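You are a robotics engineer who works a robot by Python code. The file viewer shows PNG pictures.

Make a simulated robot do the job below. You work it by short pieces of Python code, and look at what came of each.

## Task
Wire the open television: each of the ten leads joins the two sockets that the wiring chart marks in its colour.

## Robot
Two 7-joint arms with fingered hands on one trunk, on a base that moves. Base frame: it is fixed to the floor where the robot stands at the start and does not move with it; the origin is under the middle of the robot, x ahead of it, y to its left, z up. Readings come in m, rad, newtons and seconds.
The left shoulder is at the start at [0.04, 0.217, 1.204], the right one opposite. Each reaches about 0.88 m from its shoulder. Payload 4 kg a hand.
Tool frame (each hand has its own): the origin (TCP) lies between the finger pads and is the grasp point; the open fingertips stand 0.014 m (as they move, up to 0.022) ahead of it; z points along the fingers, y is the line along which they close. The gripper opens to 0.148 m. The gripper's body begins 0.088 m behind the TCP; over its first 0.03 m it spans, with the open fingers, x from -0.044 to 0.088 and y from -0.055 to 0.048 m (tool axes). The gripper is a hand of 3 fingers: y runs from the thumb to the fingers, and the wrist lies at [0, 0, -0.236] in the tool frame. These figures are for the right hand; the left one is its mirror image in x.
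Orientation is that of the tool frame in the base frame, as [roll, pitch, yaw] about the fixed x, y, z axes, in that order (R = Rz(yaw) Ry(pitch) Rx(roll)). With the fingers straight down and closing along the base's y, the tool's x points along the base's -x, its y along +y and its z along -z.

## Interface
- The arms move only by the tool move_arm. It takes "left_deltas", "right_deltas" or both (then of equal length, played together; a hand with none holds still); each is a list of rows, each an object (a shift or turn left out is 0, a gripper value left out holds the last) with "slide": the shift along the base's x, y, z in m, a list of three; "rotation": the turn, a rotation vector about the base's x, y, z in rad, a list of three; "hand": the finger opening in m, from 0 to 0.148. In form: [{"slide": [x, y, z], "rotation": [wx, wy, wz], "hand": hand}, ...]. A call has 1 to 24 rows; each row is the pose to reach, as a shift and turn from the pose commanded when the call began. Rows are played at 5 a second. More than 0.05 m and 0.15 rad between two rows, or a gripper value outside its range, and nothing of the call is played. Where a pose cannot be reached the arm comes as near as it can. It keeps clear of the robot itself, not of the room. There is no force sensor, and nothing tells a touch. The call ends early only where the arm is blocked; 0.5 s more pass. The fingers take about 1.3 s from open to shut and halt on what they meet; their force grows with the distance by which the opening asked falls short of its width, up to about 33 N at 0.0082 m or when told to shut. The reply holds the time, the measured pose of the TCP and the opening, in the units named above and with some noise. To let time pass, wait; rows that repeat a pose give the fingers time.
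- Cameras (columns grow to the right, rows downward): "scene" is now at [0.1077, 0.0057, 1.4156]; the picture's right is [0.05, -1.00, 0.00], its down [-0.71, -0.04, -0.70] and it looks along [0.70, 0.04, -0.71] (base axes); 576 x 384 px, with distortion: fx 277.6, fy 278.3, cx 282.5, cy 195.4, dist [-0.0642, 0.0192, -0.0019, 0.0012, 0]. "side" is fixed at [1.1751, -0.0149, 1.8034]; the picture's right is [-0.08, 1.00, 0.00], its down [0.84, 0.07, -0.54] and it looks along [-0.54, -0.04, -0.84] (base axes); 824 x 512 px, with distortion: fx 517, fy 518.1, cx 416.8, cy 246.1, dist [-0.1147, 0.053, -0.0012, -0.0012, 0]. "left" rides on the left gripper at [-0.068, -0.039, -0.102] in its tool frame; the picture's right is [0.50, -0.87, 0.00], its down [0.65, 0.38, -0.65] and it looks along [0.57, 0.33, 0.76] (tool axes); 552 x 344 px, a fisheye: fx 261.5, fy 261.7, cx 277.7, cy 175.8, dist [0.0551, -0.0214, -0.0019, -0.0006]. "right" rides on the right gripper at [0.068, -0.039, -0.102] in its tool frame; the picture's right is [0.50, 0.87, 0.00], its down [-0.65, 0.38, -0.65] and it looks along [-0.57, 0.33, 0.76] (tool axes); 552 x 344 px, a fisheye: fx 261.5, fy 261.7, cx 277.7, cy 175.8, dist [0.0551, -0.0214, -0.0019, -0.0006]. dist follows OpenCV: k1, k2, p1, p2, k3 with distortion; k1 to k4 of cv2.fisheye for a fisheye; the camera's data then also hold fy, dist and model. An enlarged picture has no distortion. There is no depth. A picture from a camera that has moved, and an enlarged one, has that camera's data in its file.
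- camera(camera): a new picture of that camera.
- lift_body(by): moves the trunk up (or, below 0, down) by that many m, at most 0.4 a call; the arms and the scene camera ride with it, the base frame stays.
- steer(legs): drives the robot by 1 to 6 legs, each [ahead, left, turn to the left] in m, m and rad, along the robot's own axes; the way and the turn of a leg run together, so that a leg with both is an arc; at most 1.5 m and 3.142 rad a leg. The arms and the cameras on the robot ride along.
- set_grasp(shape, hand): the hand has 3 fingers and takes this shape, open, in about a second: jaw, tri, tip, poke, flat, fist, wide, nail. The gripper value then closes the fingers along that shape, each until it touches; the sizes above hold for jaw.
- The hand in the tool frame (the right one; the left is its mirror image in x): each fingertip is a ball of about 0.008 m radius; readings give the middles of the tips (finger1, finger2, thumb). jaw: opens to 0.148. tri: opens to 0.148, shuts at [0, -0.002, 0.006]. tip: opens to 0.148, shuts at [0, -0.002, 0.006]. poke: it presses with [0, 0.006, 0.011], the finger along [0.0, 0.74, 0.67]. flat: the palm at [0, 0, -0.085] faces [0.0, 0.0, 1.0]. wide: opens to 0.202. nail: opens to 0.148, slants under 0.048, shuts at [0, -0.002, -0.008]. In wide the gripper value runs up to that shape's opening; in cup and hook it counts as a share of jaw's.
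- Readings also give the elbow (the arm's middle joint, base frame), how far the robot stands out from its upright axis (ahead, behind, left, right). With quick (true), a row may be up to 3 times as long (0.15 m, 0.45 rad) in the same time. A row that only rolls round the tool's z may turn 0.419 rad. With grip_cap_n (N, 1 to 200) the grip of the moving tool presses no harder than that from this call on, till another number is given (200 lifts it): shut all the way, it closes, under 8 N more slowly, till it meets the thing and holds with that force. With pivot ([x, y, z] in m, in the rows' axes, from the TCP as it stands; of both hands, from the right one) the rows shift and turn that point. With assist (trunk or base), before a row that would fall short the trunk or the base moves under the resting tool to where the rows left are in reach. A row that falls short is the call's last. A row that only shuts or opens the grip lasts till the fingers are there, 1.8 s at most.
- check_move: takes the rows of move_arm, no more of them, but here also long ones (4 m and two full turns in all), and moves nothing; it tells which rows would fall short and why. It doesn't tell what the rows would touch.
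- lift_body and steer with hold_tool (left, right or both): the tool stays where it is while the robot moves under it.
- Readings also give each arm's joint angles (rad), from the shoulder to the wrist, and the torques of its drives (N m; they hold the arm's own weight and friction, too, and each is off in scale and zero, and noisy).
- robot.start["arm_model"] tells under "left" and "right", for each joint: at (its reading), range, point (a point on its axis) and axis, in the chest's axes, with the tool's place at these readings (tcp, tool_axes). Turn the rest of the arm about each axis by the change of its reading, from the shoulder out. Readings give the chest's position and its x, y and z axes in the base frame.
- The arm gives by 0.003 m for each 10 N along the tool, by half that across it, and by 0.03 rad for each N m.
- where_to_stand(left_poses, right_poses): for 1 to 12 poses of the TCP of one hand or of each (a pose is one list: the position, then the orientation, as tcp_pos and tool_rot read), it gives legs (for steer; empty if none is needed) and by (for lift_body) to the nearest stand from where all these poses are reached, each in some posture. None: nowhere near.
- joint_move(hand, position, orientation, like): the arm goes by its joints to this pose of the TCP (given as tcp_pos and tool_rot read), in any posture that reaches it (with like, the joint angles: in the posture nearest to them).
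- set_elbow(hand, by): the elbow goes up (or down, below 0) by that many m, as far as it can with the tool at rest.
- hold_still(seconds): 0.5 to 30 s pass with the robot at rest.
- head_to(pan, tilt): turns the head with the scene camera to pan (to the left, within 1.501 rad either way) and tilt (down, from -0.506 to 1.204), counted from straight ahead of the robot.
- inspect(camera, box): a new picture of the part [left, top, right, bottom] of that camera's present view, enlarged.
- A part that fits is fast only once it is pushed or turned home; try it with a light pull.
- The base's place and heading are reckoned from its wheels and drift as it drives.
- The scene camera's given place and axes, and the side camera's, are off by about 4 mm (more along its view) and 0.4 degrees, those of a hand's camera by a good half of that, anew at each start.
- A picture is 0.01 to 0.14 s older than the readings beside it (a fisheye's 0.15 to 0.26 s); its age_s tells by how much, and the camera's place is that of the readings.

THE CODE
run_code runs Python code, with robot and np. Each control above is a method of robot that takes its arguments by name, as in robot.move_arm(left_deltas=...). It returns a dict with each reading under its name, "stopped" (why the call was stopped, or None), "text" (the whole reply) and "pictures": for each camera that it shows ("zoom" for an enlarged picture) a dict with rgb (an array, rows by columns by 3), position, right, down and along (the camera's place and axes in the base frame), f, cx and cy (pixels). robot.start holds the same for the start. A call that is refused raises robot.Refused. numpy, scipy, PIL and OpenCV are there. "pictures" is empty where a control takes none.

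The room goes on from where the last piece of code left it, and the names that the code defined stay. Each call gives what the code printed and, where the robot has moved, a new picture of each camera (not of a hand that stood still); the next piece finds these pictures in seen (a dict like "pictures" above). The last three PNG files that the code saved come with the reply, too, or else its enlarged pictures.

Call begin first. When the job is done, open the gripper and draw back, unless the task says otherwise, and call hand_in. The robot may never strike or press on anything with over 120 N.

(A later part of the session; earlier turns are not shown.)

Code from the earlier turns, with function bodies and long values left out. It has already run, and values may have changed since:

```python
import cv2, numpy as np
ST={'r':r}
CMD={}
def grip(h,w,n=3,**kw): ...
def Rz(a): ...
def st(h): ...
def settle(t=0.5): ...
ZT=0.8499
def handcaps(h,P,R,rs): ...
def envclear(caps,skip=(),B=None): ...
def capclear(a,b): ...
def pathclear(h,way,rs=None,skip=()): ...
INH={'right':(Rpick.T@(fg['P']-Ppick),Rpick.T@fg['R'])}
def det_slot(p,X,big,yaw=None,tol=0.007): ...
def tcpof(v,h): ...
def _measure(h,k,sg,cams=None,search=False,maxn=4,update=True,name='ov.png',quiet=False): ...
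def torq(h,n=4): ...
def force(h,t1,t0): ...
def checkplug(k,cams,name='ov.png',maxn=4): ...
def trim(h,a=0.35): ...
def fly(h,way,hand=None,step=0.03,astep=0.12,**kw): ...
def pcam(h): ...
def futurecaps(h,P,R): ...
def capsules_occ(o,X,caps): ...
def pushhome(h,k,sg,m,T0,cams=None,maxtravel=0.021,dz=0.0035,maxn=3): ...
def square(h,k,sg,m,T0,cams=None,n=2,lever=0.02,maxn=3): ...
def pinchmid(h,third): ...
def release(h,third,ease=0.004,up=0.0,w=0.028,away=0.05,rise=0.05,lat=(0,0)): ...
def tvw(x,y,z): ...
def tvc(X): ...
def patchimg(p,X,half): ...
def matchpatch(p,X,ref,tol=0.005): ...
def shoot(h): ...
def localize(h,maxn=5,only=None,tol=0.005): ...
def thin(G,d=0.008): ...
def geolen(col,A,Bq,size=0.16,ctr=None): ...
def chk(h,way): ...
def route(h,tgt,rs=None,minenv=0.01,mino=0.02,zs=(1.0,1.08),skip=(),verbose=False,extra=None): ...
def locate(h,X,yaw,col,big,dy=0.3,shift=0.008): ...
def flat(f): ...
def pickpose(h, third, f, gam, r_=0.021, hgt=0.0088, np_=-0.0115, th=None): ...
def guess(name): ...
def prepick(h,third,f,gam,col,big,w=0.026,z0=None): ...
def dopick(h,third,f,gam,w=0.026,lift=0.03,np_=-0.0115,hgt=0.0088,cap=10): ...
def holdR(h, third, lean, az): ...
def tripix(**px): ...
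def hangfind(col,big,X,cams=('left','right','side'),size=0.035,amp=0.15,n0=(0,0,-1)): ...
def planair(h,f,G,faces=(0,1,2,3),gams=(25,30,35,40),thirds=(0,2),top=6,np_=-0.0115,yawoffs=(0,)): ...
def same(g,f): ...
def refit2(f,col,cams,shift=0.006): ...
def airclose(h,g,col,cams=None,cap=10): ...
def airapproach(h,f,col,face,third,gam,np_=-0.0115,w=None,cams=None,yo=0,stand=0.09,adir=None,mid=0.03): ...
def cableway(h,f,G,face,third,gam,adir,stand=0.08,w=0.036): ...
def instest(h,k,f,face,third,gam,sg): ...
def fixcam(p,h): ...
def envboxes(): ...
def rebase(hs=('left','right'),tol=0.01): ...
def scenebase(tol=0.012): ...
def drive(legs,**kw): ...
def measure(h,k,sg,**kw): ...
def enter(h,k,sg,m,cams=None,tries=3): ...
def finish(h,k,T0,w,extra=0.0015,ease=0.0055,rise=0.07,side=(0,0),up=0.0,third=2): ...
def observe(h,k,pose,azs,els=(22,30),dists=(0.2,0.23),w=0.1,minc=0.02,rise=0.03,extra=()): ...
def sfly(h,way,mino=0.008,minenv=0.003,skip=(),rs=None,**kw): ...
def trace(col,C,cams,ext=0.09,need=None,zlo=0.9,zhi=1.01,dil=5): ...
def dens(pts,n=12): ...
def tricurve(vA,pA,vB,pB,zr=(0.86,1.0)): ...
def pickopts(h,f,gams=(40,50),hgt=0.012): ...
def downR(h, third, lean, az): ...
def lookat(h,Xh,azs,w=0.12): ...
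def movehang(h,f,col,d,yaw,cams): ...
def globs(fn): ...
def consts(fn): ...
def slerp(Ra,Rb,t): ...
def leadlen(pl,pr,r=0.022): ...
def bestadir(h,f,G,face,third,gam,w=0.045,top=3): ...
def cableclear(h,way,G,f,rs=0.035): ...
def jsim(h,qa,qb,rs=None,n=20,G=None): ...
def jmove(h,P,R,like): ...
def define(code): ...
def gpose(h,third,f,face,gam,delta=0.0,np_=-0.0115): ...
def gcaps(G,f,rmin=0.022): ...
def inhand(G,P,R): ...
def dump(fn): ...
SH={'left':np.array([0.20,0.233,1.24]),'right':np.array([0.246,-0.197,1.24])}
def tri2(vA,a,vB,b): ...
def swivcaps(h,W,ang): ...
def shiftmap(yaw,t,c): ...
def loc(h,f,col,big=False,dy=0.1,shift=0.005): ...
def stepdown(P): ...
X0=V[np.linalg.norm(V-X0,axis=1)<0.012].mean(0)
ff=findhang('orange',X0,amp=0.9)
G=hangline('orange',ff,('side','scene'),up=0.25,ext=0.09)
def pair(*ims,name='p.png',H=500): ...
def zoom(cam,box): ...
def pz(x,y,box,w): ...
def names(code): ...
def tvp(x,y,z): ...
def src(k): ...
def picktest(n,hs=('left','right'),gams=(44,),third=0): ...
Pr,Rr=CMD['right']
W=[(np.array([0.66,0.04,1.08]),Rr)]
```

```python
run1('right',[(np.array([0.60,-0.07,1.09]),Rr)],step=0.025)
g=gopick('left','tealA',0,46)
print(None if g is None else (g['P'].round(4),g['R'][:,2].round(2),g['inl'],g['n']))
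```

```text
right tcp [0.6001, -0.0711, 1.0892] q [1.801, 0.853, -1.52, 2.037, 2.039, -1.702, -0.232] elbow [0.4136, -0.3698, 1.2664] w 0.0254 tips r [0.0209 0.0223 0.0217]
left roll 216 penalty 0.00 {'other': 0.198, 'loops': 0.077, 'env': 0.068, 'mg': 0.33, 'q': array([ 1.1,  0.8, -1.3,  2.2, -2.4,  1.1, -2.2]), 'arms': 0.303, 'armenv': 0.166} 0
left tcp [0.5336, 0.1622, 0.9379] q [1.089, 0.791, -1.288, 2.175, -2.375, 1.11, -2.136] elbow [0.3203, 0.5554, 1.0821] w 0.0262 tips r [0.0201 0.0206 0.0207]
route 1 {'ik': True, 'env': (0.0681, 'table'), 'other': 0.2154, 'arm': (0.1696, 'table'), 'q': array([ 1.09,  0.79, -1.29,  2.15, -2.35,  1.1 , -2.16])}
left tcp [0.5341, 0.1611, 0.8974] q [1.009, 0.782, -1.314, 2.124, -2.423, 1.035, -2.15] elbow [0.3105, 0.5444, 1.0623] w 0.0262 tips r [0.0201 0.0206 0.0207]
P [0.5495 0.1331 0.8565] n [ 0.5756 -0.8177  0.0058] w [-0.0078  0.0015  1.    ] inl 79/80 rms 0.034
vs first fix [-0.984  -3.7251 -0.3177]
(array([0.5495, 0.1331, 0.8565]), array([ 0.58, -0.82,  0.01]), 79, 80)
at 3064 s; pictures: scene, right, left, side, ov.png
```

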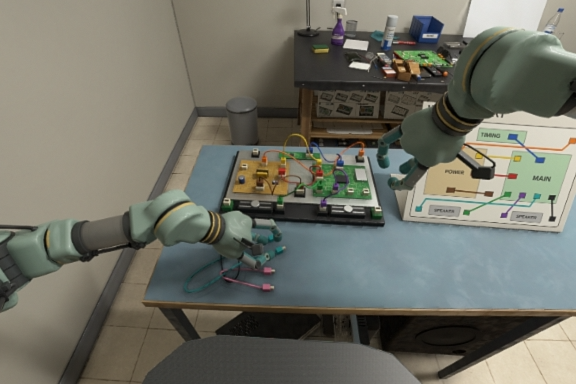

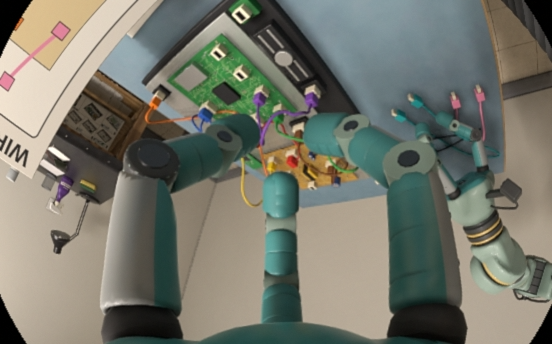

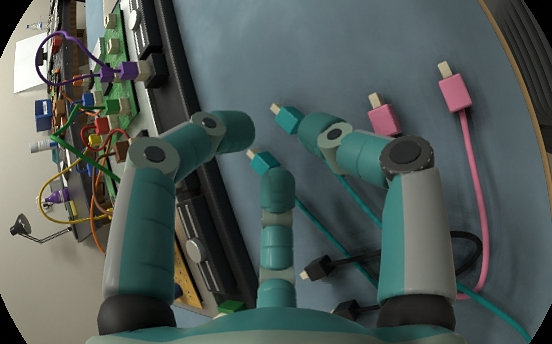

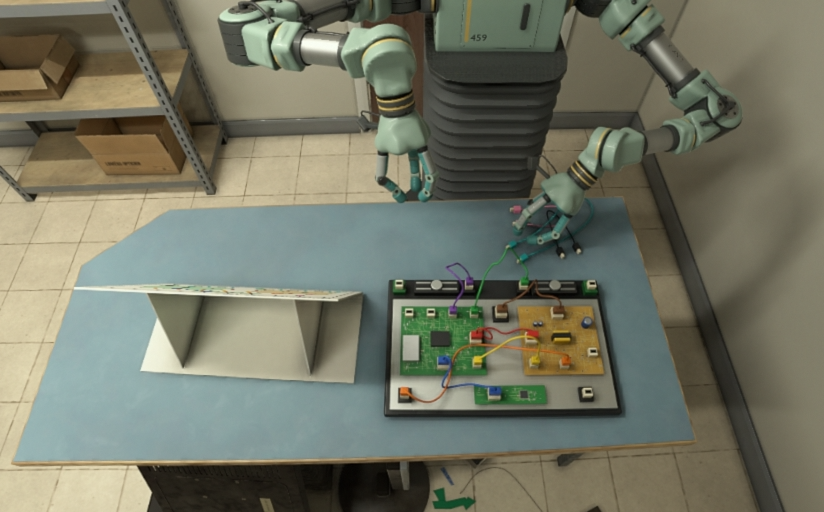

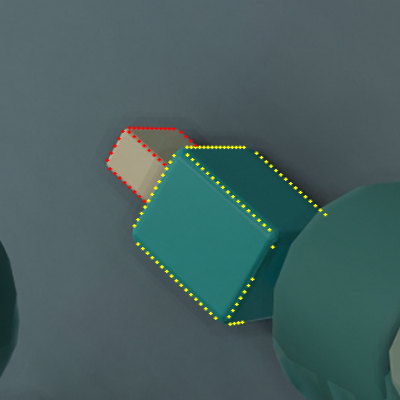

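```python
P,R=pickpose('left',0,flat(g),np.radians(46),r_=0.021,hgt=0.0088)
hc=handcaps('left',P,R,[0.0205]*3)
for n in ('tealB','pinkB','pinkA','blackA','blackB'): print(n,round(capclear(hc,plugcaps(guess(n))),4))
print(envclear(hc),[round(float(min(c[0][2],c[1][2])-c[2]-ZT),4) for c in hc[:9]])
```

```text
tealB 0.0053
pinkB -0.0042
pinkA 0.0176
blackA 0.0249
blackB 0.0606
(0.0002, 'table') [0.0215, 0.0452, 0.0749, 0.0002, 0.0036, 0.0198, 0.0002, 0.0036, 0.0198]
at 3064 s; pictures: none, as the robot has not moved
```

```python
dump(plugcaps)
for gm in (46,50,54,58):
    P,R=pickpose('left',0,flat(g),np.radians(gm),r_=0.021,hgt=0.0088);hc=handcaps('left',P,R,[0.0205]*3)
    fb=guess('pinkB');bx=[('pinkB',fb['P']-fb['R'][:,2]*0.008,fb['R'],np.array([0.006,0.007,0.008]))]
    print(gm,envclear(hc,B=bx),[round(envclear([c],B=bx)[0],4) for c in hc[3:9]],fb['P'].round(3))
```

```text
plugcaps : f 'P' [] =>c, f; 'R' [] =>R, f; 'D' [] 1 [] 2 / 0.004 - =>hw; (-0.011, -0.004, 0.003) z =>z, c; R None None 2 [] z * + R None None 1 [] hw * - c, R None None 2 [] z * + R None None 1 [] hw * + 0.007 =>z; RET =>z;

46 (-0.0006, 'pinkB') [0.0533, 0.0573, 0.0619, 0.0067, -0.0006, 0.0062] [0.488 0.151 0.857]
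50 (0.0012, 'pinkB') [0.0532, 0.0573, 0.0629, 0.0069, 0.0012, 0.009] [0.488 0.151 0.857]
54 (0.0031, 'pinkB') [0.0531, 0.0575, 0.0639, 0.0072, 0.0031, 0.0118] [0.488 0.151 0.857]
58 (0.0045, 'pinkB') [0.0531, 0.0576, 0.0649, 0.0076, 0.0045, 0.0145] [0.488 0.151 0.857]
at 3064 s; pictures: none, as the robot has not moved
```

```python
dopick('left',0,g,np.radians(52))
GAP['left']=0;THIRD['left']=0
grip('left',0.0,n=2,grip_cap_n=8)
gh=dict(g,P=CMD['left'][0]+CMD['left'][1]@INH['left'][0],R=CMD['left'][1]@INH['left'][1])
gh=heldfit('left',gh,'teal',('left','right'))
```

```text
at grasp [0.2754 0.9712 0.2253]
tips in plug [[2.4, 14.8, -1.3], [13.0, 6.2, -10.6], [-9.8, 5.9, -13.0]]
left tcp [0.5451, 0.1416, 0.8958] q [1.094, 0.667, -1.365, 2.087, -2.506, 1.22, -2.061] elbow [0.3503, 0.5172, 1.0694] w 0.0158 tips r [0.0078 0.0119 0.0149]
P [0.5488 0.1324 0.8844] n [ 0.5571 -0.8303 -0.0107] w [-0.053  -0.0484  0.9974] inl 91/114 rms 0.055 [-0.0975 -0.167  -0.4204  0.1177  0.1724  0.417 ]
z in plug [-0.04 -0.78  0.62] tips [[2.5, 15.7, -0.8], [12.8, 4.4, -12.4], [-10.5, 4.4, -12.9]]
at 3074 s; pictures: scene, left, side, ov.png
```

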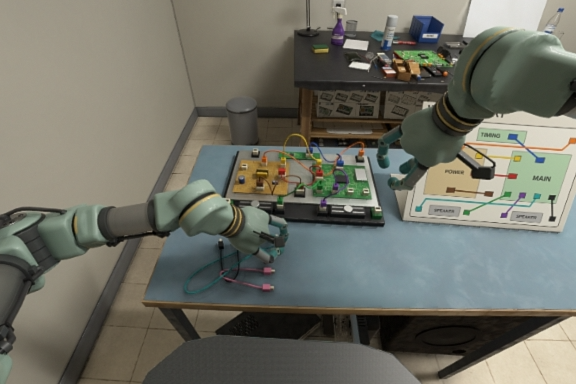

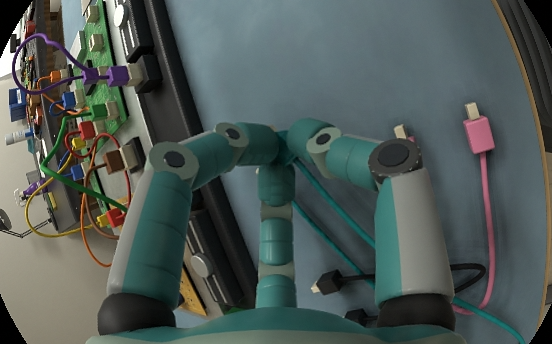

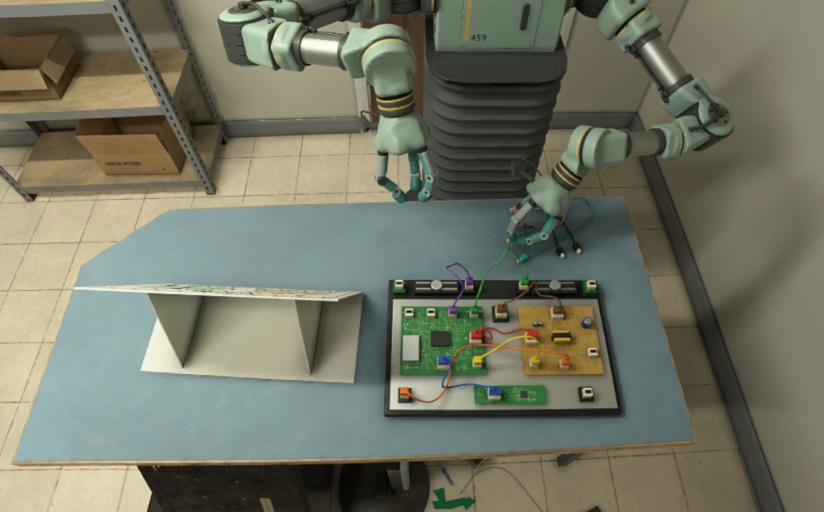

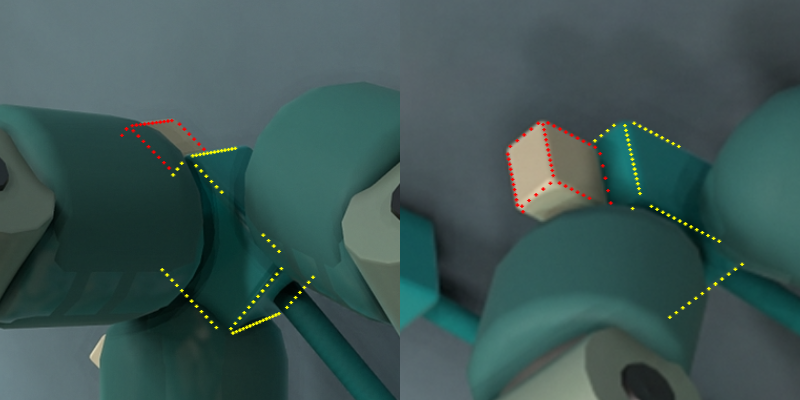

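```python
Pl,Rl=CMD['left']
W=[(np.array([0.55,0.17,0.98]),Rl),(np.array([0.58,0.24,1.07]),Rz(-0.15)@Rl),(np.array([0.60,0.26,1.13]),Rz(-0.3)@Rl)]
print(pathclear('left',W),lclear('left',W))
run1('left',W,step=0.008)
pair(zrgb('side',[480,150,660,290]),zrgb('scene',[150,130,330,310]),H=600)
```

```text
{'ik': False, 'env': (0.0561, 'table'), 'other': 0.202, 'arm': (0.1631, 'table'), 'q': array([ 1.71,  0.84, -1.43,  1.68, -1.57,  1.43, -2.97])} 0.066
rows 0 36 left hand would fall short: row 12 (row 12: joint 7 at its end (1 is at the shoulder); short by 0.004 m and 0.017 rad; another posture of the arm reaches the last pose; with assist the robot looks for a place from which the rows are in reach)
at 3074 s; pictures: scene, side, p.png
```

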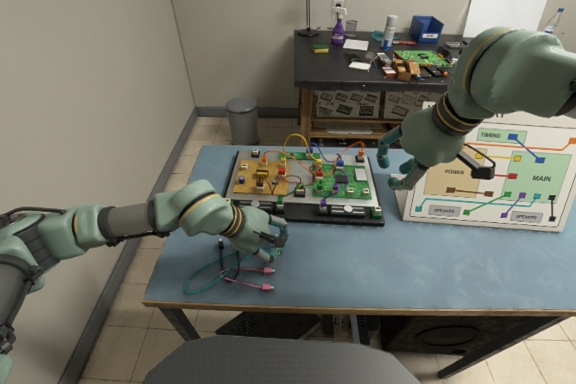

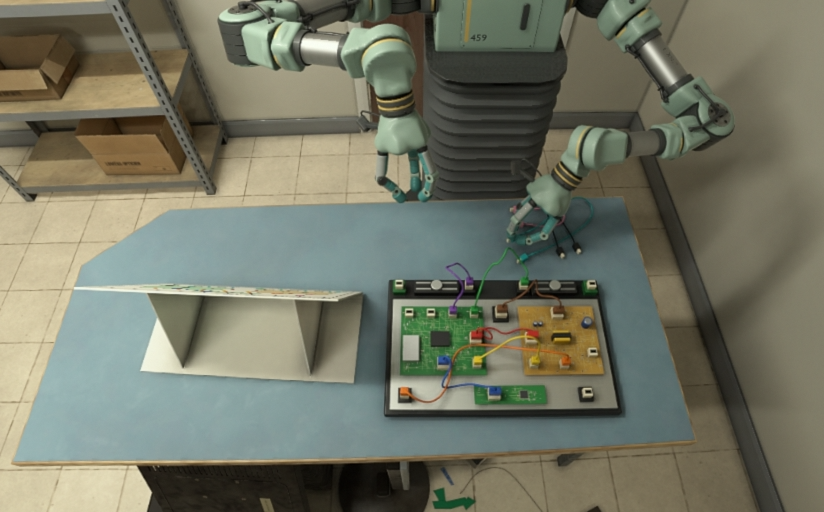

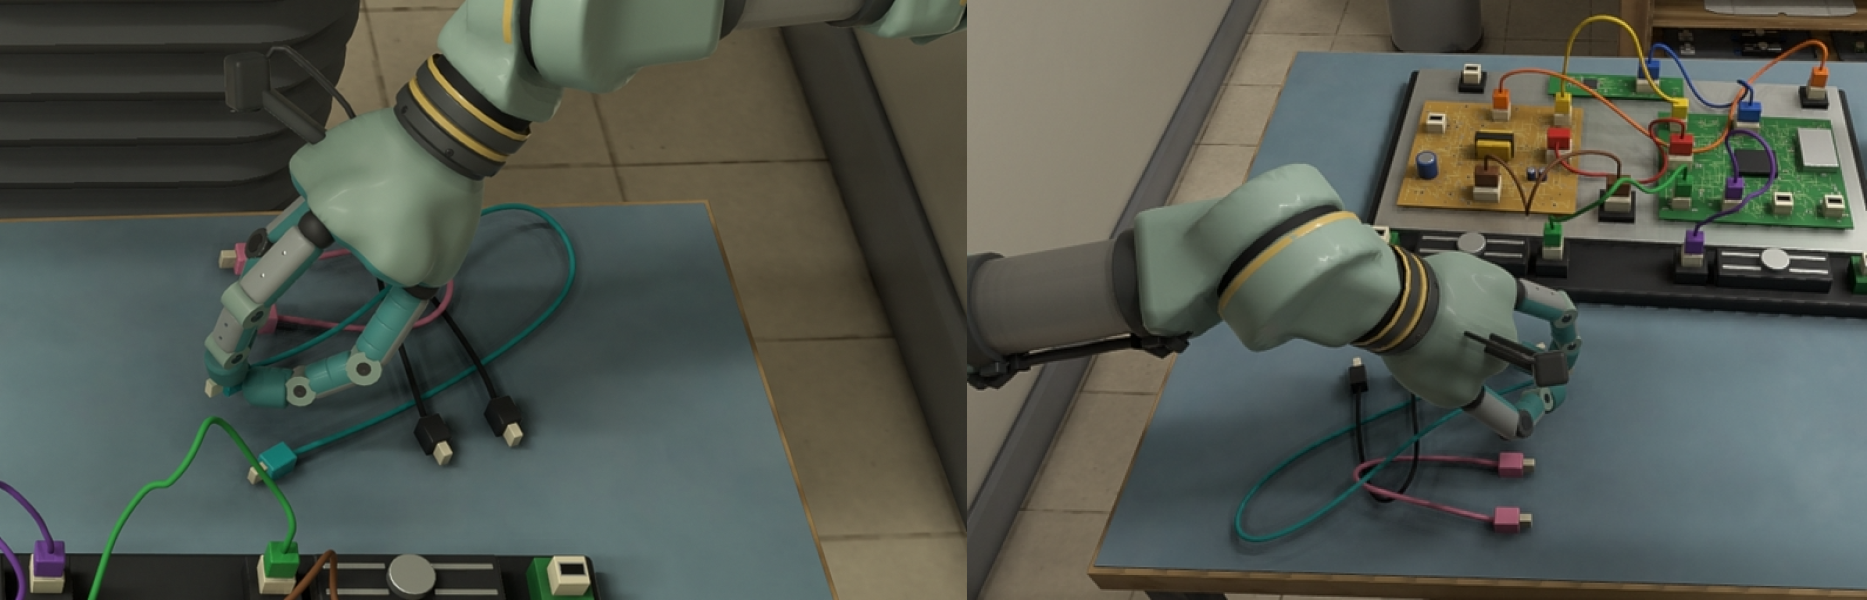

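```python
for yw in (0,0.15,0.3,0.45):
    W=[(np.array([0.55,0.17,0.98]),Rz(yw*0.3)@Rl),(np.array([0.58,0.24,1.07]),Rz(yw*0.7)@Rl),(np.array([0.60,0.26,1.13]),Rz(yw)@Rl),(np.array([0.62,0.28,1.25]),Rz(yw)@Rl)]
    print(yw,[None if armok('left',W[:i]) is None else armok('left',W[:i]).round(1)[4:].tolist() for i in (1,2,3,4)],chk('left',W)[:40])
```

```text
0 [[-2.3, 1.3, -2.1], [-2.0, 1.4, -2.4], [-1.9, 1.5, -2.6], [-1.8, 1.7, -2.8]] every row is in reach
0.15 [[-2.3, 1.3, -2.1], [-2.1, 1.4, -2.3], [-2.0, 1.5, -2.4], [-1.9, 1.7, -2.6]] every row is in reach
0.3 [[-2.4, 1.4, -2.0], [-2.2, 1.5, -2.1], [-2.1, 1.6, -2.2], [-2.0, 1.8, -2.4]] every row is in reach
0.45 [[-2.4, 1.4, -2.0], [-2.3, 1.5, -2.0], [-2.3, 1.6, -2.0], [-2.1, 1.8, -2.2]] every row is in reach
at 3074 s; pictures: scene, side
```

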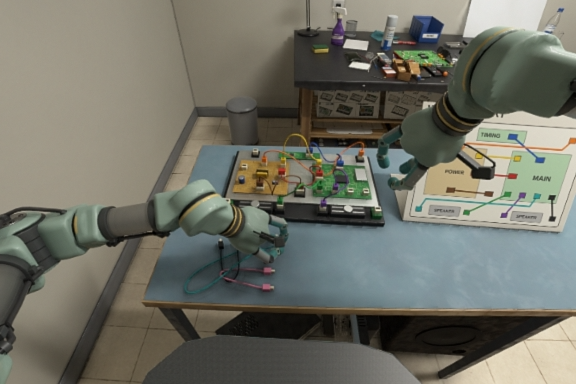

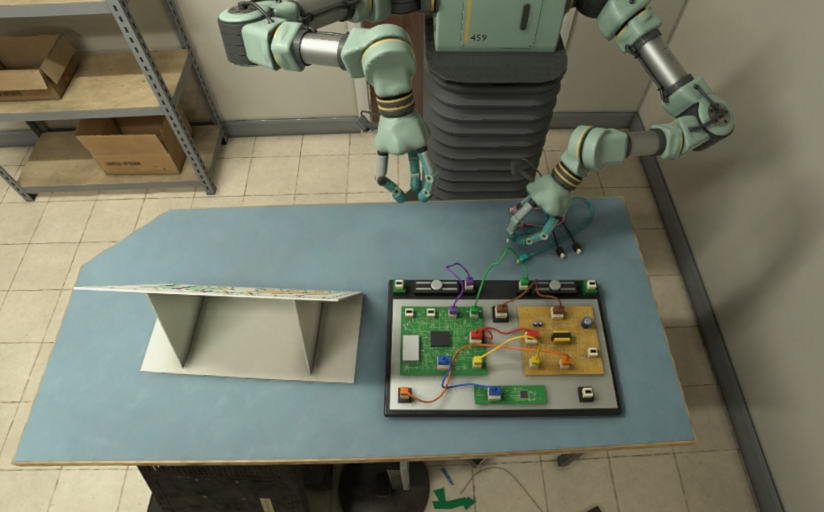

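```python
W=[(np.array([0.55,0.17,0.98]),Rl),(np.array([0.58,0.22,1.06]),Rl),(np.array([0.60,0.24,1.11]),Rl)]
run1('left',W,step=0.008)
pair(zrgb('side',[480,150,660,290]),zrgb('scene',[150,130,330,310]),H=600)
```

```text
left tcp [0.5998, 0.2407, 1.1092] q [1.524, 0.815, -1.187, 1.887, -1.944, 1.48, -2.492] elbow [0.3432, 0.5594, 1.2013] w 0.0162 tips r [0.0091 0.0119 0.015 ]
at 3101 s; pictures: scene, left, side, p.png
```

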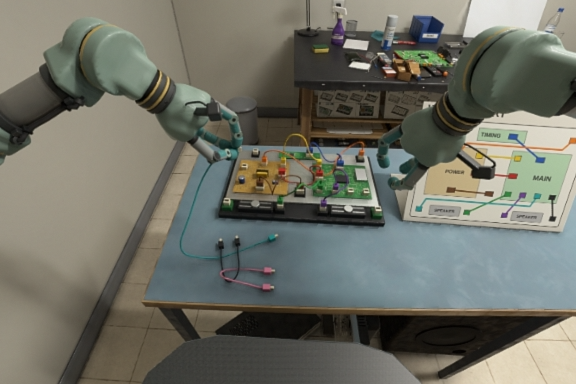

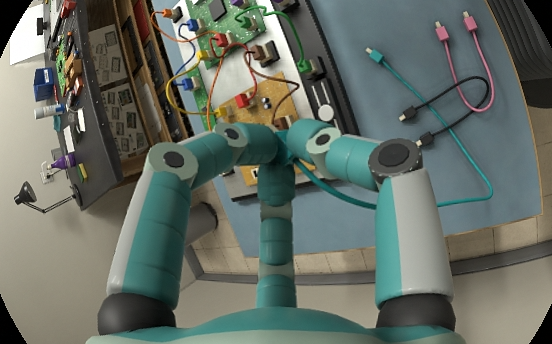

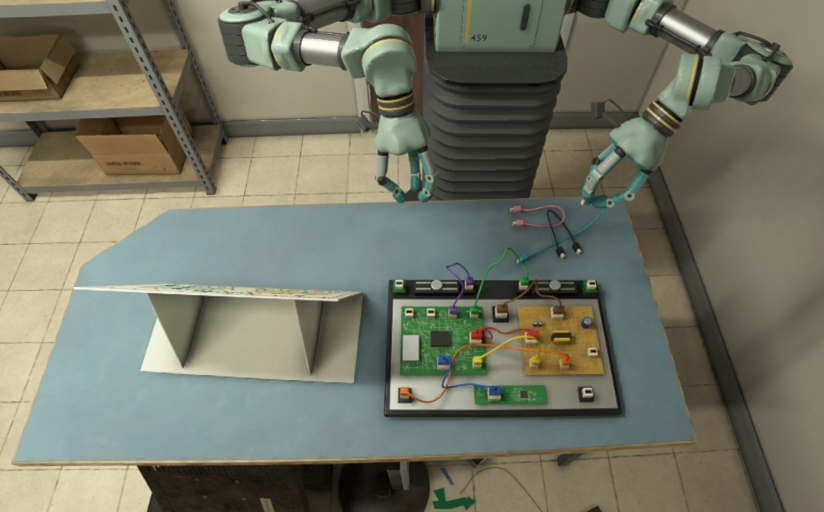

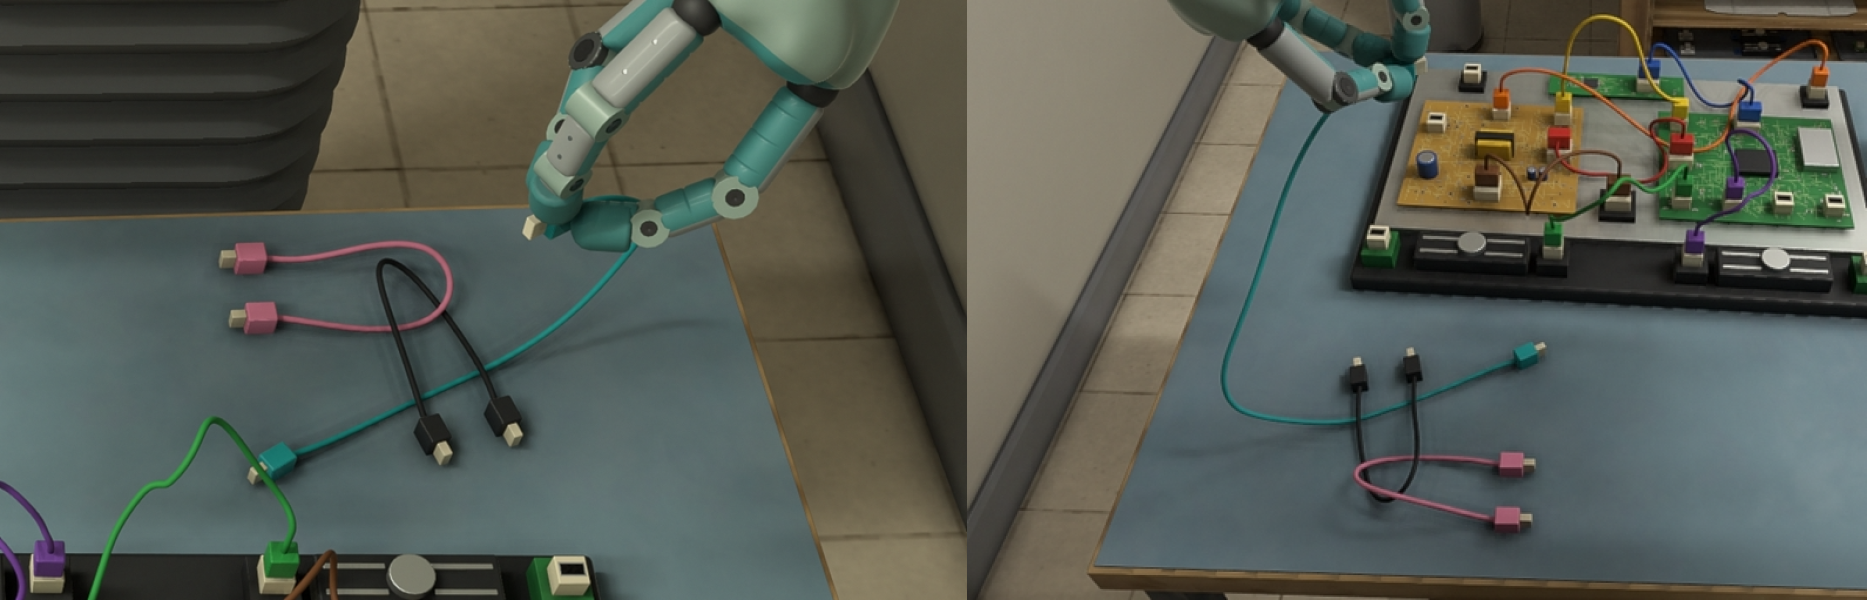

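```python
W=[(np.array([0.67,0.27,1.15]),Rz(0.15)@Rl),(np.array([0.69,0.27,1.20]),Rz(0.2)@Rl)]
run1('left',W,step=0.006)
pair(zrgb('side',[480,170,660,310]),zrgb('scene',[150,130,330,310]),H=600)
```

```text
left tcp [0.6902, 0.2702, 1.2003] q [1.745, 0.658, -1.244, 1.449, -1.951, 1.611, -2.592] elbow [0.3746, 0.5165, 1.266] w 0.0163 tips r [0.0087 0.0119 0.015 ]
at 3121 s; pictures: scene, left, side, p.png
```

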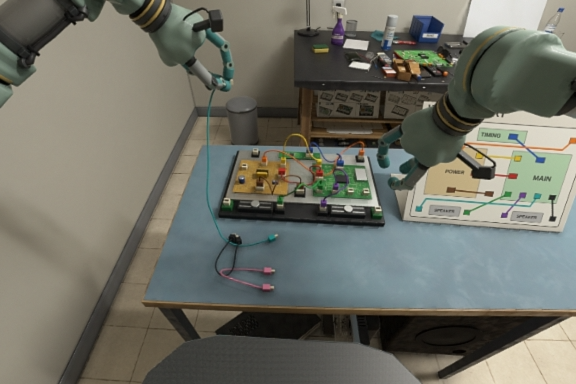

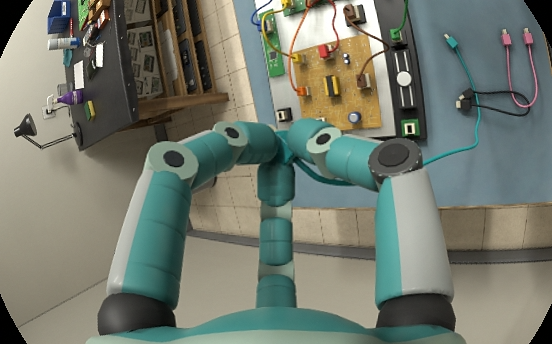

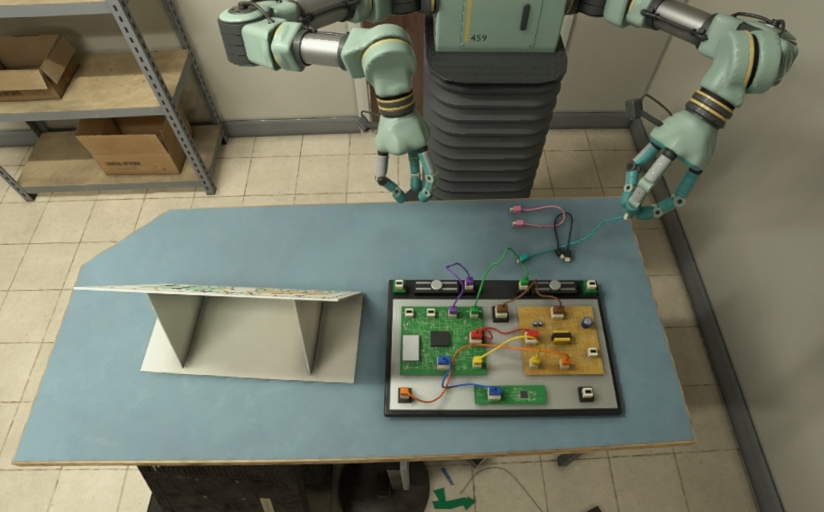

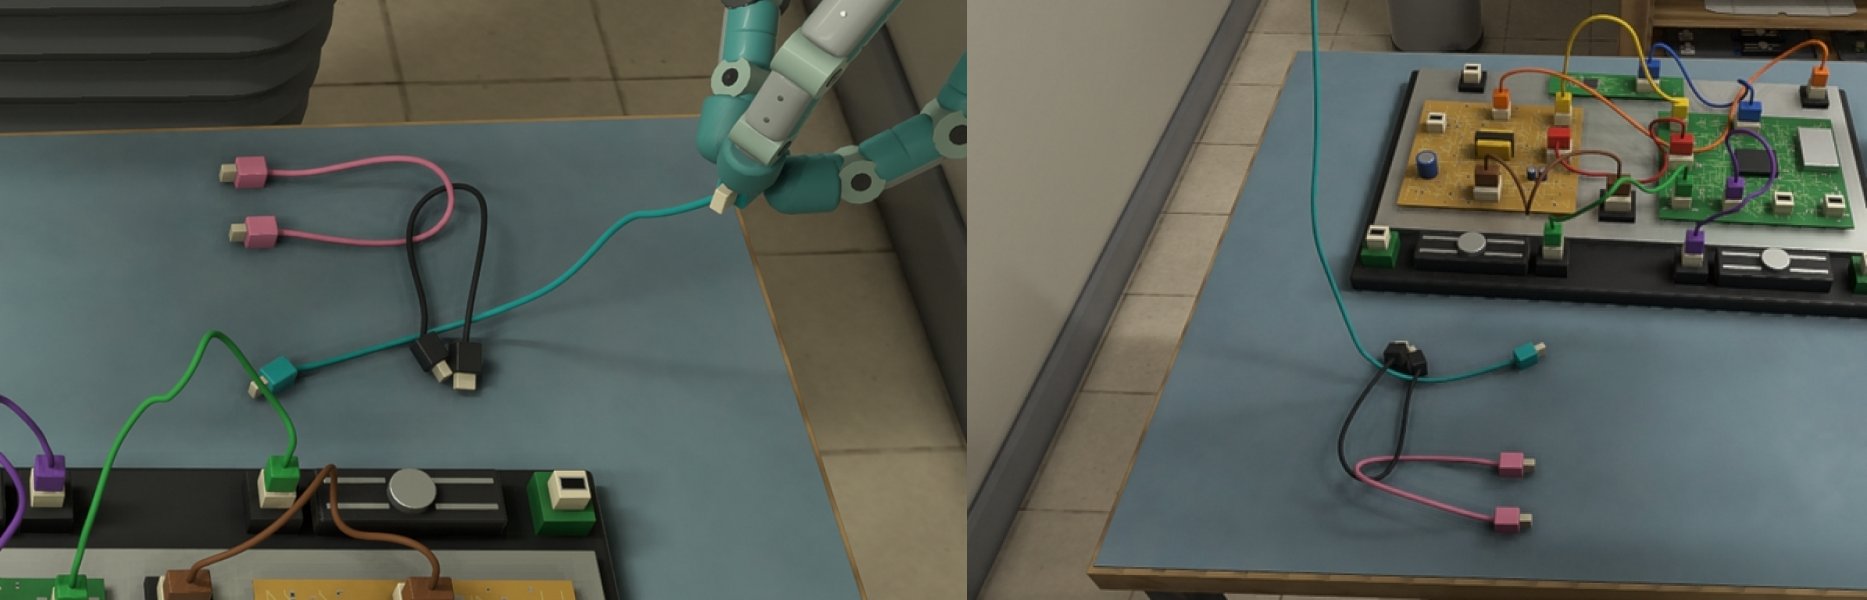

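```python
W=[(np.array([0.64,0.24,1.25]),Rz(0.2)@Rl),(np.array([0.61,0.21,1.29]),Rz(0.2)@Rl)]
run1('left',W,step=0.005)
pair(zrgb('side',[480,170,660,310]),zrgb('scene',[150,130,330,310]),H=600)
```

```text
left tcp [0.6117, 0.2083, 1.2893] q [1.929, 0.613, -1.189, 1.637, -1.958, 1.782, -2.36] elbow [0.37, 0.501, 1.3257] w 0.0167 tips r [0.0085 0.0118 0.0157]
at 3144 s; pictures: scene, left, side, p.png
```

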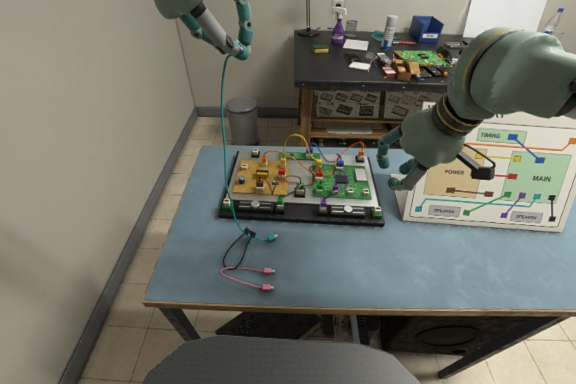

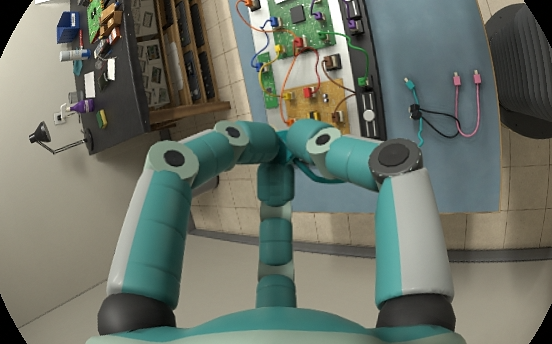

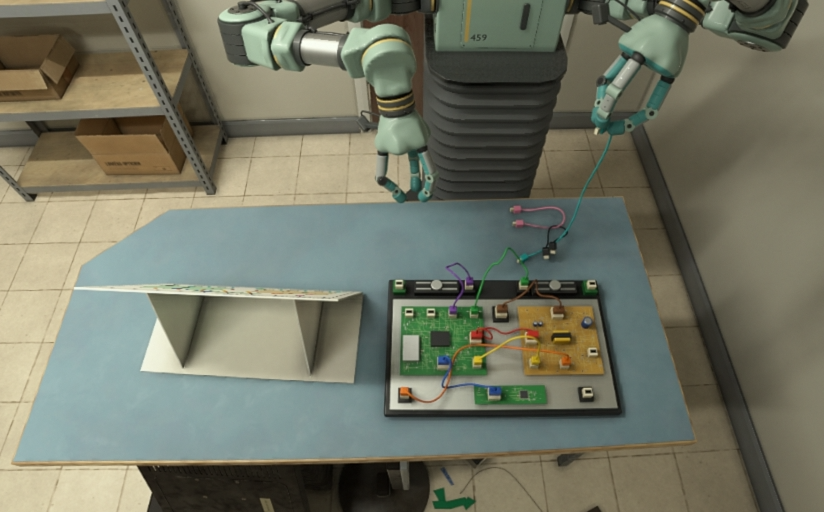

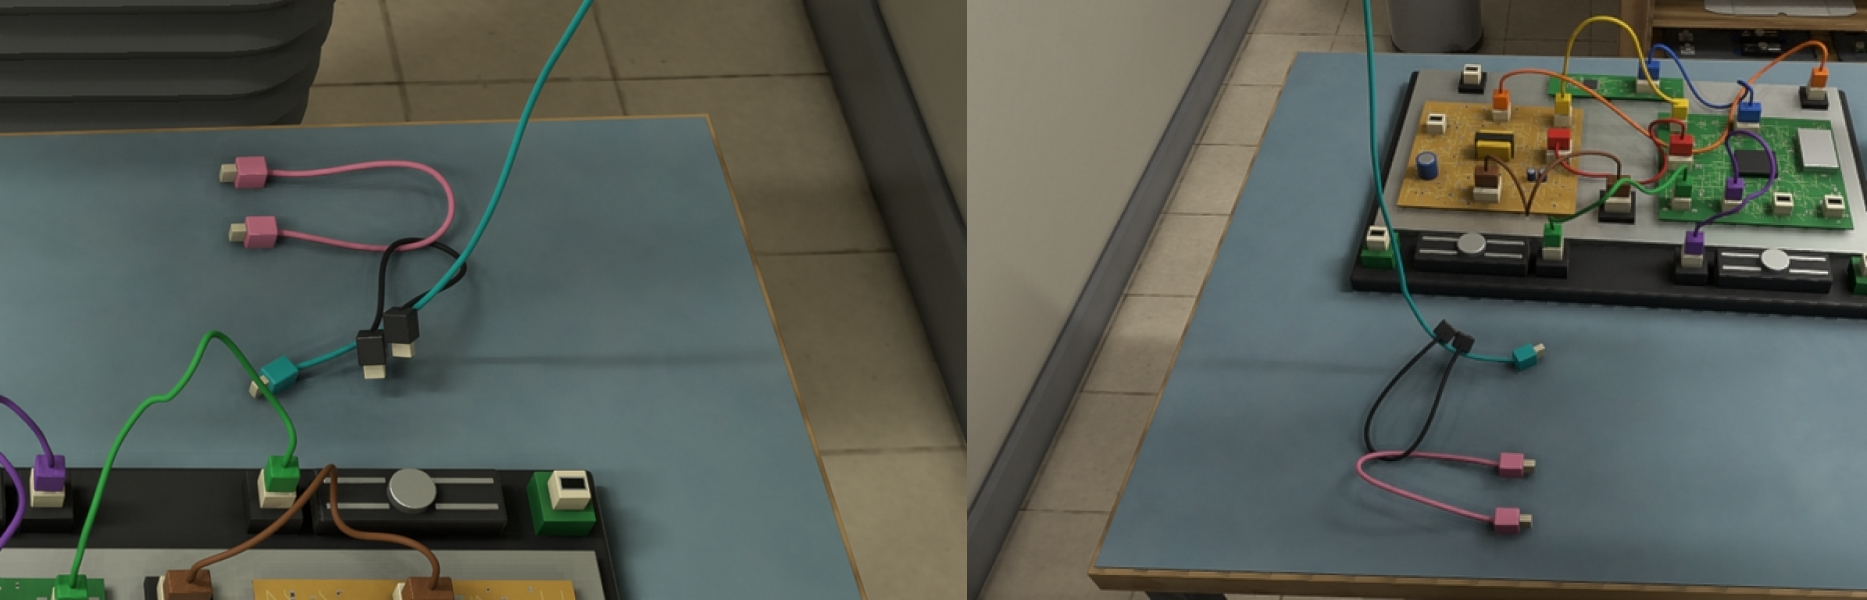

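```python
W=[(np.array([0.60,0.19,1.335]),Rz(0.2)@Rl)]
run1('left',W,step=0.004)
pair(zrgb('side',[480,170,660,310]),zrgb('scene',[150,130,330,310]),H=600)
```

```text
left tcp [0.5991, 0.1896, 1.3346] q [2.033, 0.541, -1.199, 1.539, -1.923, 1.85, -2.382] elbow [0.3685, 0.4791, 1.3618] w 0.0163 tips r [0.0092 0.0118 0.0152]
at 3155 s; pictures: scene, left, side, p.png
```

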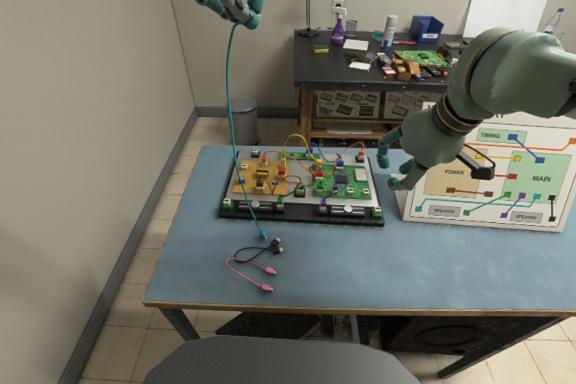

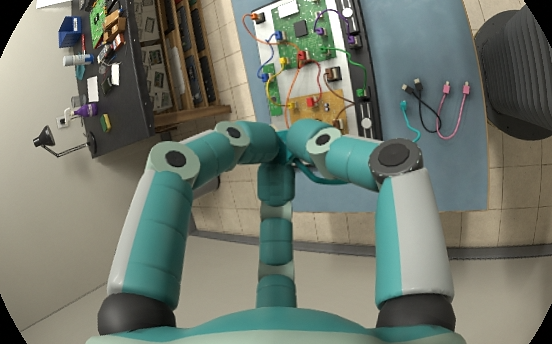

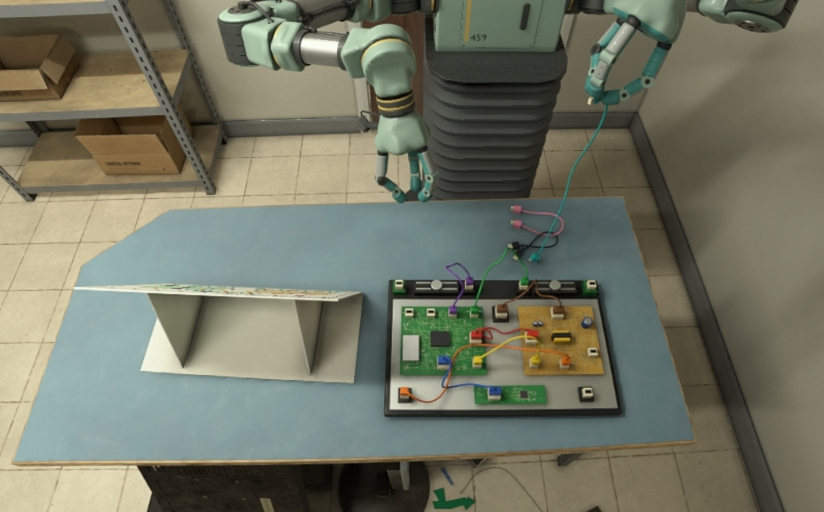

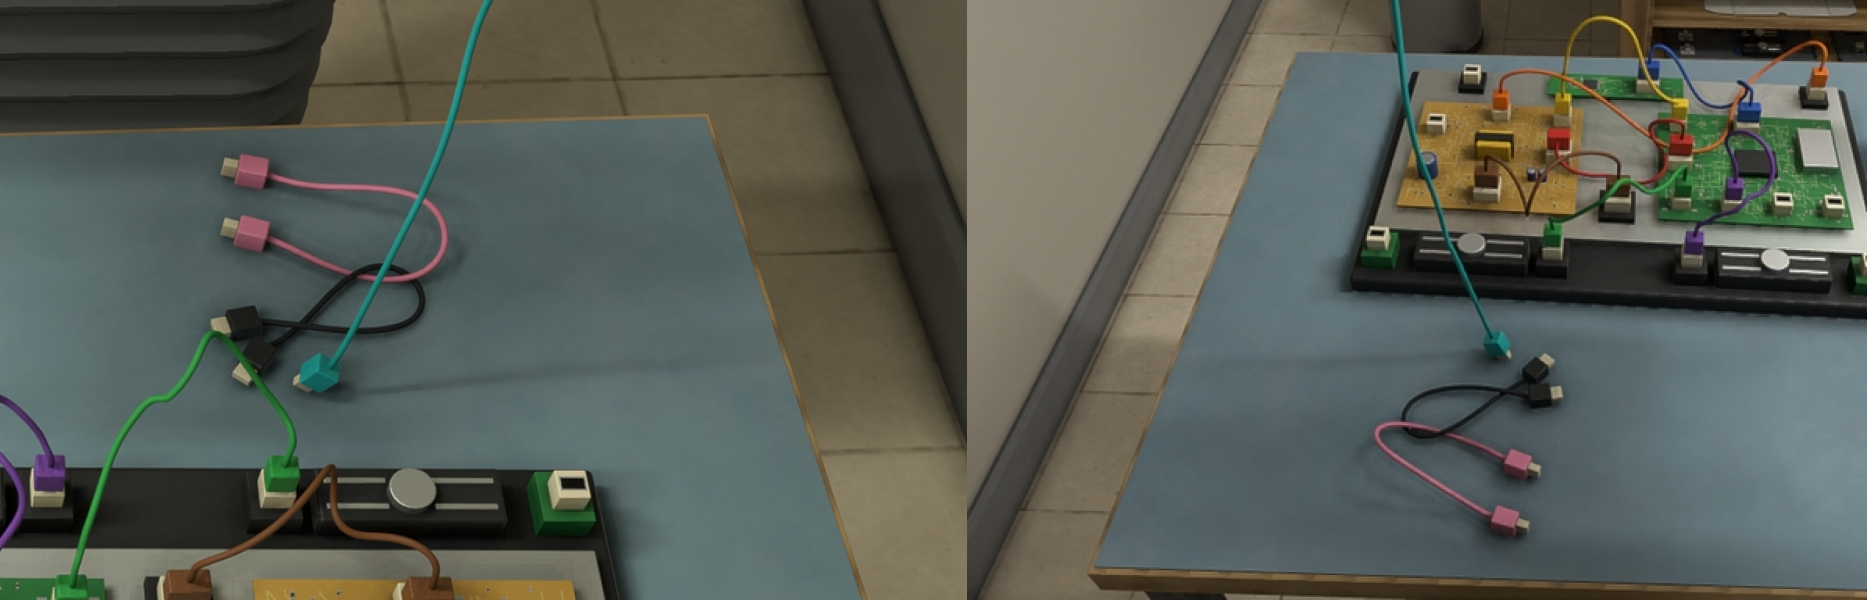

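```python
Pl,Rl=CMD['left']
run1('left',[(np.array([0.60,0.18,1.50]),Rl)],step=0.008)
print(tohang('left',P=(0.62,0.10,1.54),azs=(100,115,130)))
settle(3)
pair(zrgb('side',[420,60,680,310]),zrgb('scene',[170,0,400,260]),H=600)
```

```text
left tcp [0.6006, 0.1798, 1.5] q [2.409, 0.227, -1.401, 0.705, -1.85, 2.154, -2.936] elbow [0.3255, 0.3619, 1.4799] w 0.0168 tips r [0.0077 0.0118 0.0148]
(130, -35, array([ 2.3014,  0.1793, -1.1238,  0.7696, -1.8236,  1.8004, -2.1028]))
{'env': (0.1731, 'chart'), 'hands': 0.2471, 'dist': 0, 'arm': (0.3119, 'chart'), 'body': 0.265, 'ikleft': True, 'ikright': True, 'L': 0.0, 'th': 0, 'loops': 0.137}
left tcp [0.6206, 0.0991, 1.541] q [2.304, 0.171, -1.091, 0.77, -1.859, 1.82, -2.1] elbow [0.3517, 0.3488, 1.457] w 0.0168 tips r [0.0077 0.0118 0.0148]
right tcp [0.6003, -0.071, 1.0895] q [1.806, 0.848, -1.52, 2.035, 2.044, -1.703, -0.227] elbow [0.4097, -0.3686, 1.2642] w 0.0254 tips r [0.0209 0.0223 0.0217]
True
at 3188 s; pictures: scene, left, side, p.png
```

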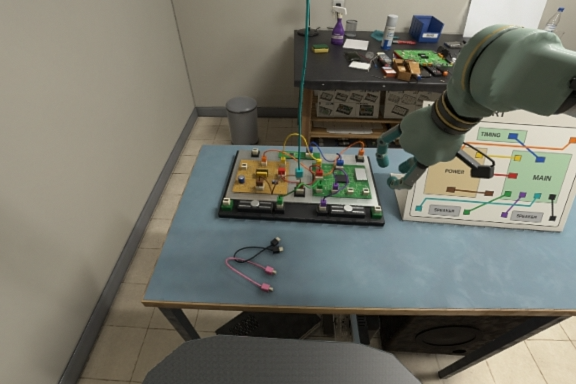

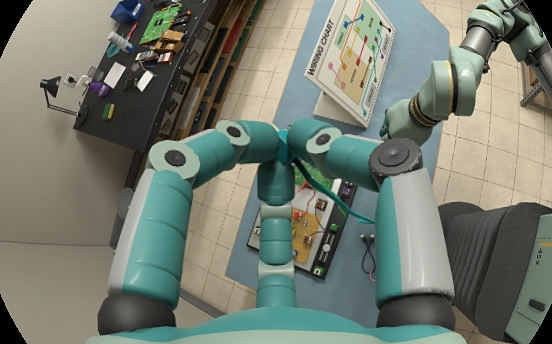

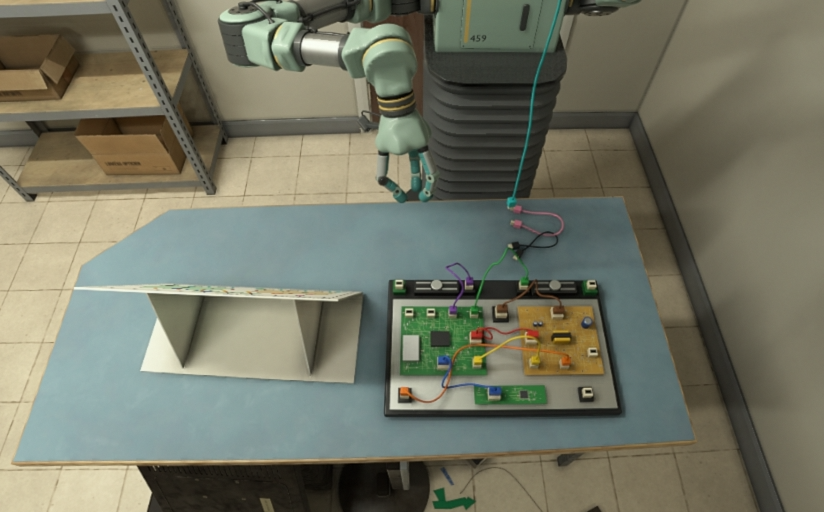

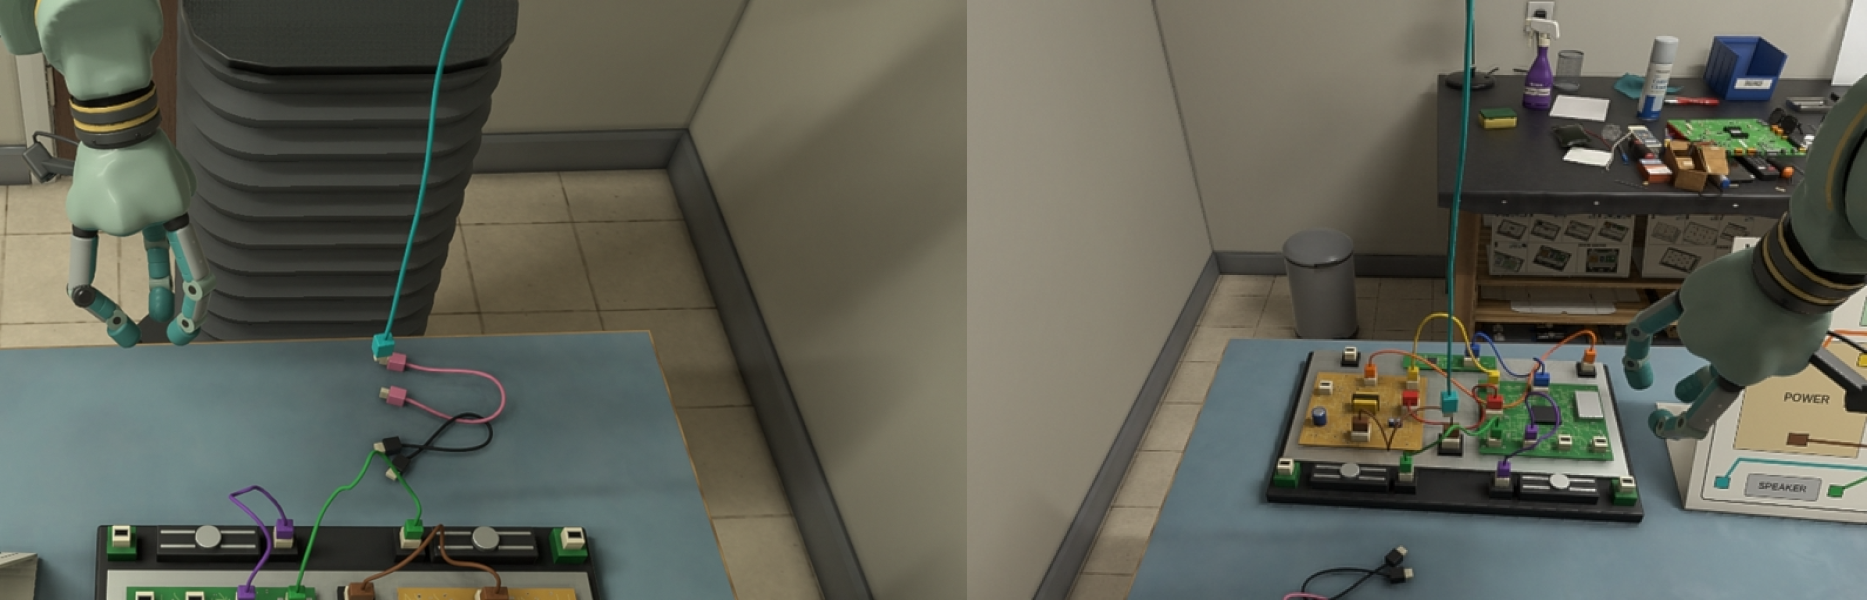

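```python
X0=tripix(dict(side=(511,202),scene=(299.5,174)))
X0=X0[0] if isinstance(X0,tuple) else X0
ff=findhang('teal',X0)
G=hangline('teal',ff,('side','scene'),up=0.45)
gtable('right',ff,G,gams=(14,20,26))
print(ff['R'].round(2))
```

```text
Traceback (most recent call last):
  File "code469", line 1, in <module>
    X0=tripix(dict(side=(511,202),scene=(299.5,174)))
TypeError: tripix() takes 0 positional arguments but 1 was given
at 3188 s; pictures: none, as the robot has not moved
```

```python
X0=tripix(side=(511,202),scene=(299.5,174))
ff=findhang('teal',X0)
G=hangline('teal',ff,('side','scene'),up=0.45)
gtable('right',ff,G,gams=(14,20,26))
print(ff['R'].round(2))
```

```text
tri [0.5905 0.1059 1.0627] [1. 1.]
('left', 'right', 'side', 'scene')
P [0.5923 0.1067 1.0565] n [-0.0045  0.0118 -0.9999] w [-0.2548  0.9669  0.0125] inl 194/272 rms 0.051 [-0.3572 -0.4303 -0.0035  0.7633 -0.1313 -0.0811 -0.1273  1.0541  0.2524 -0.2794 -0.4941 -0.1665]
lead 0.484 largest gap 0.195 [(0, 0, 16), (-14, 1, 33), (-22, 2, 50), (-14, 3, 70), (-7, 3, 91), (0, 3, 112), (4, 3, 132), (0, 3, 153), (-4, 5, 174), (-6, 5, 195), (-10, 3, 216), (-14, 1, 236), (-17, 1, 258), (-19, 0, 279), (-15, 0, 301), (-10, -2, 322), (-6, -3, 344), (-1, -4, 365), (2, -6, 387), (7, -7, 408), (11, -8, 430), (16, -10, 451), (20, -11, 473)]
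face 0 third 0 az  104   g14 cab -18.4 oth 156.6 gap 0  g20 cab -5.7 oth 167.3 gap 0  g26 cab  6.1 oth 165.0 gap 0
face 0 third 2 az  104   g14 cab -18.4 oth 156.6 gap 2  g20 cab -5.7 oth 167.3 gap 2  g26 cab  6.1 oth 165.0 gap 2
face 1 third 0 az   15   g14 cab -19.1 oth 155.9 gap 0  g20 cab -6.4 oth 169.0 gap 0  g26 cab  6.0 oth 186.1 gap 0
face 1 third 2 az   15   g14 cab -19.1 oth 155.9 gap 2  g20 cab -6.4 oth 169.0 gap 2  g26 cab  6.0 oth 186.1 gap 2
face 2 third 0 az  -75   g14 cab -9.8 oth 168.3 gap 0  g20 cab  2.8 oth 183.5 gap 0  g26 cab  9.7 oth 201.6 gap 0
face 2 third 2 az  -75   g14 cab -9.8 oth 168.3 gap 2  g20 cab  2.8 oth 183.5 gap 2  g26 cab  9.7 oth 201.6 gap 2
face 3 third 0 az -165   g14 cab -11.5 oth 171.2 gap 0  g20 cab  2.8 oth 188.7 gap 0  g26 cab 12.1 oth 208.4 gap 0
face 3 third 2 az -165   g14 cab -11.5 oth 171.2 gap 2  g20 cab  2.8 oth 188.7 gap 2  g26 cab 12.1 oth 208.4 gap 2
[[-0.97 -0.25 -0.  ]
 [-0.25  0.97  0.01]
 [ 0.    0.01 -1.  ]]
at 3188 s; pictures: ov.png
```

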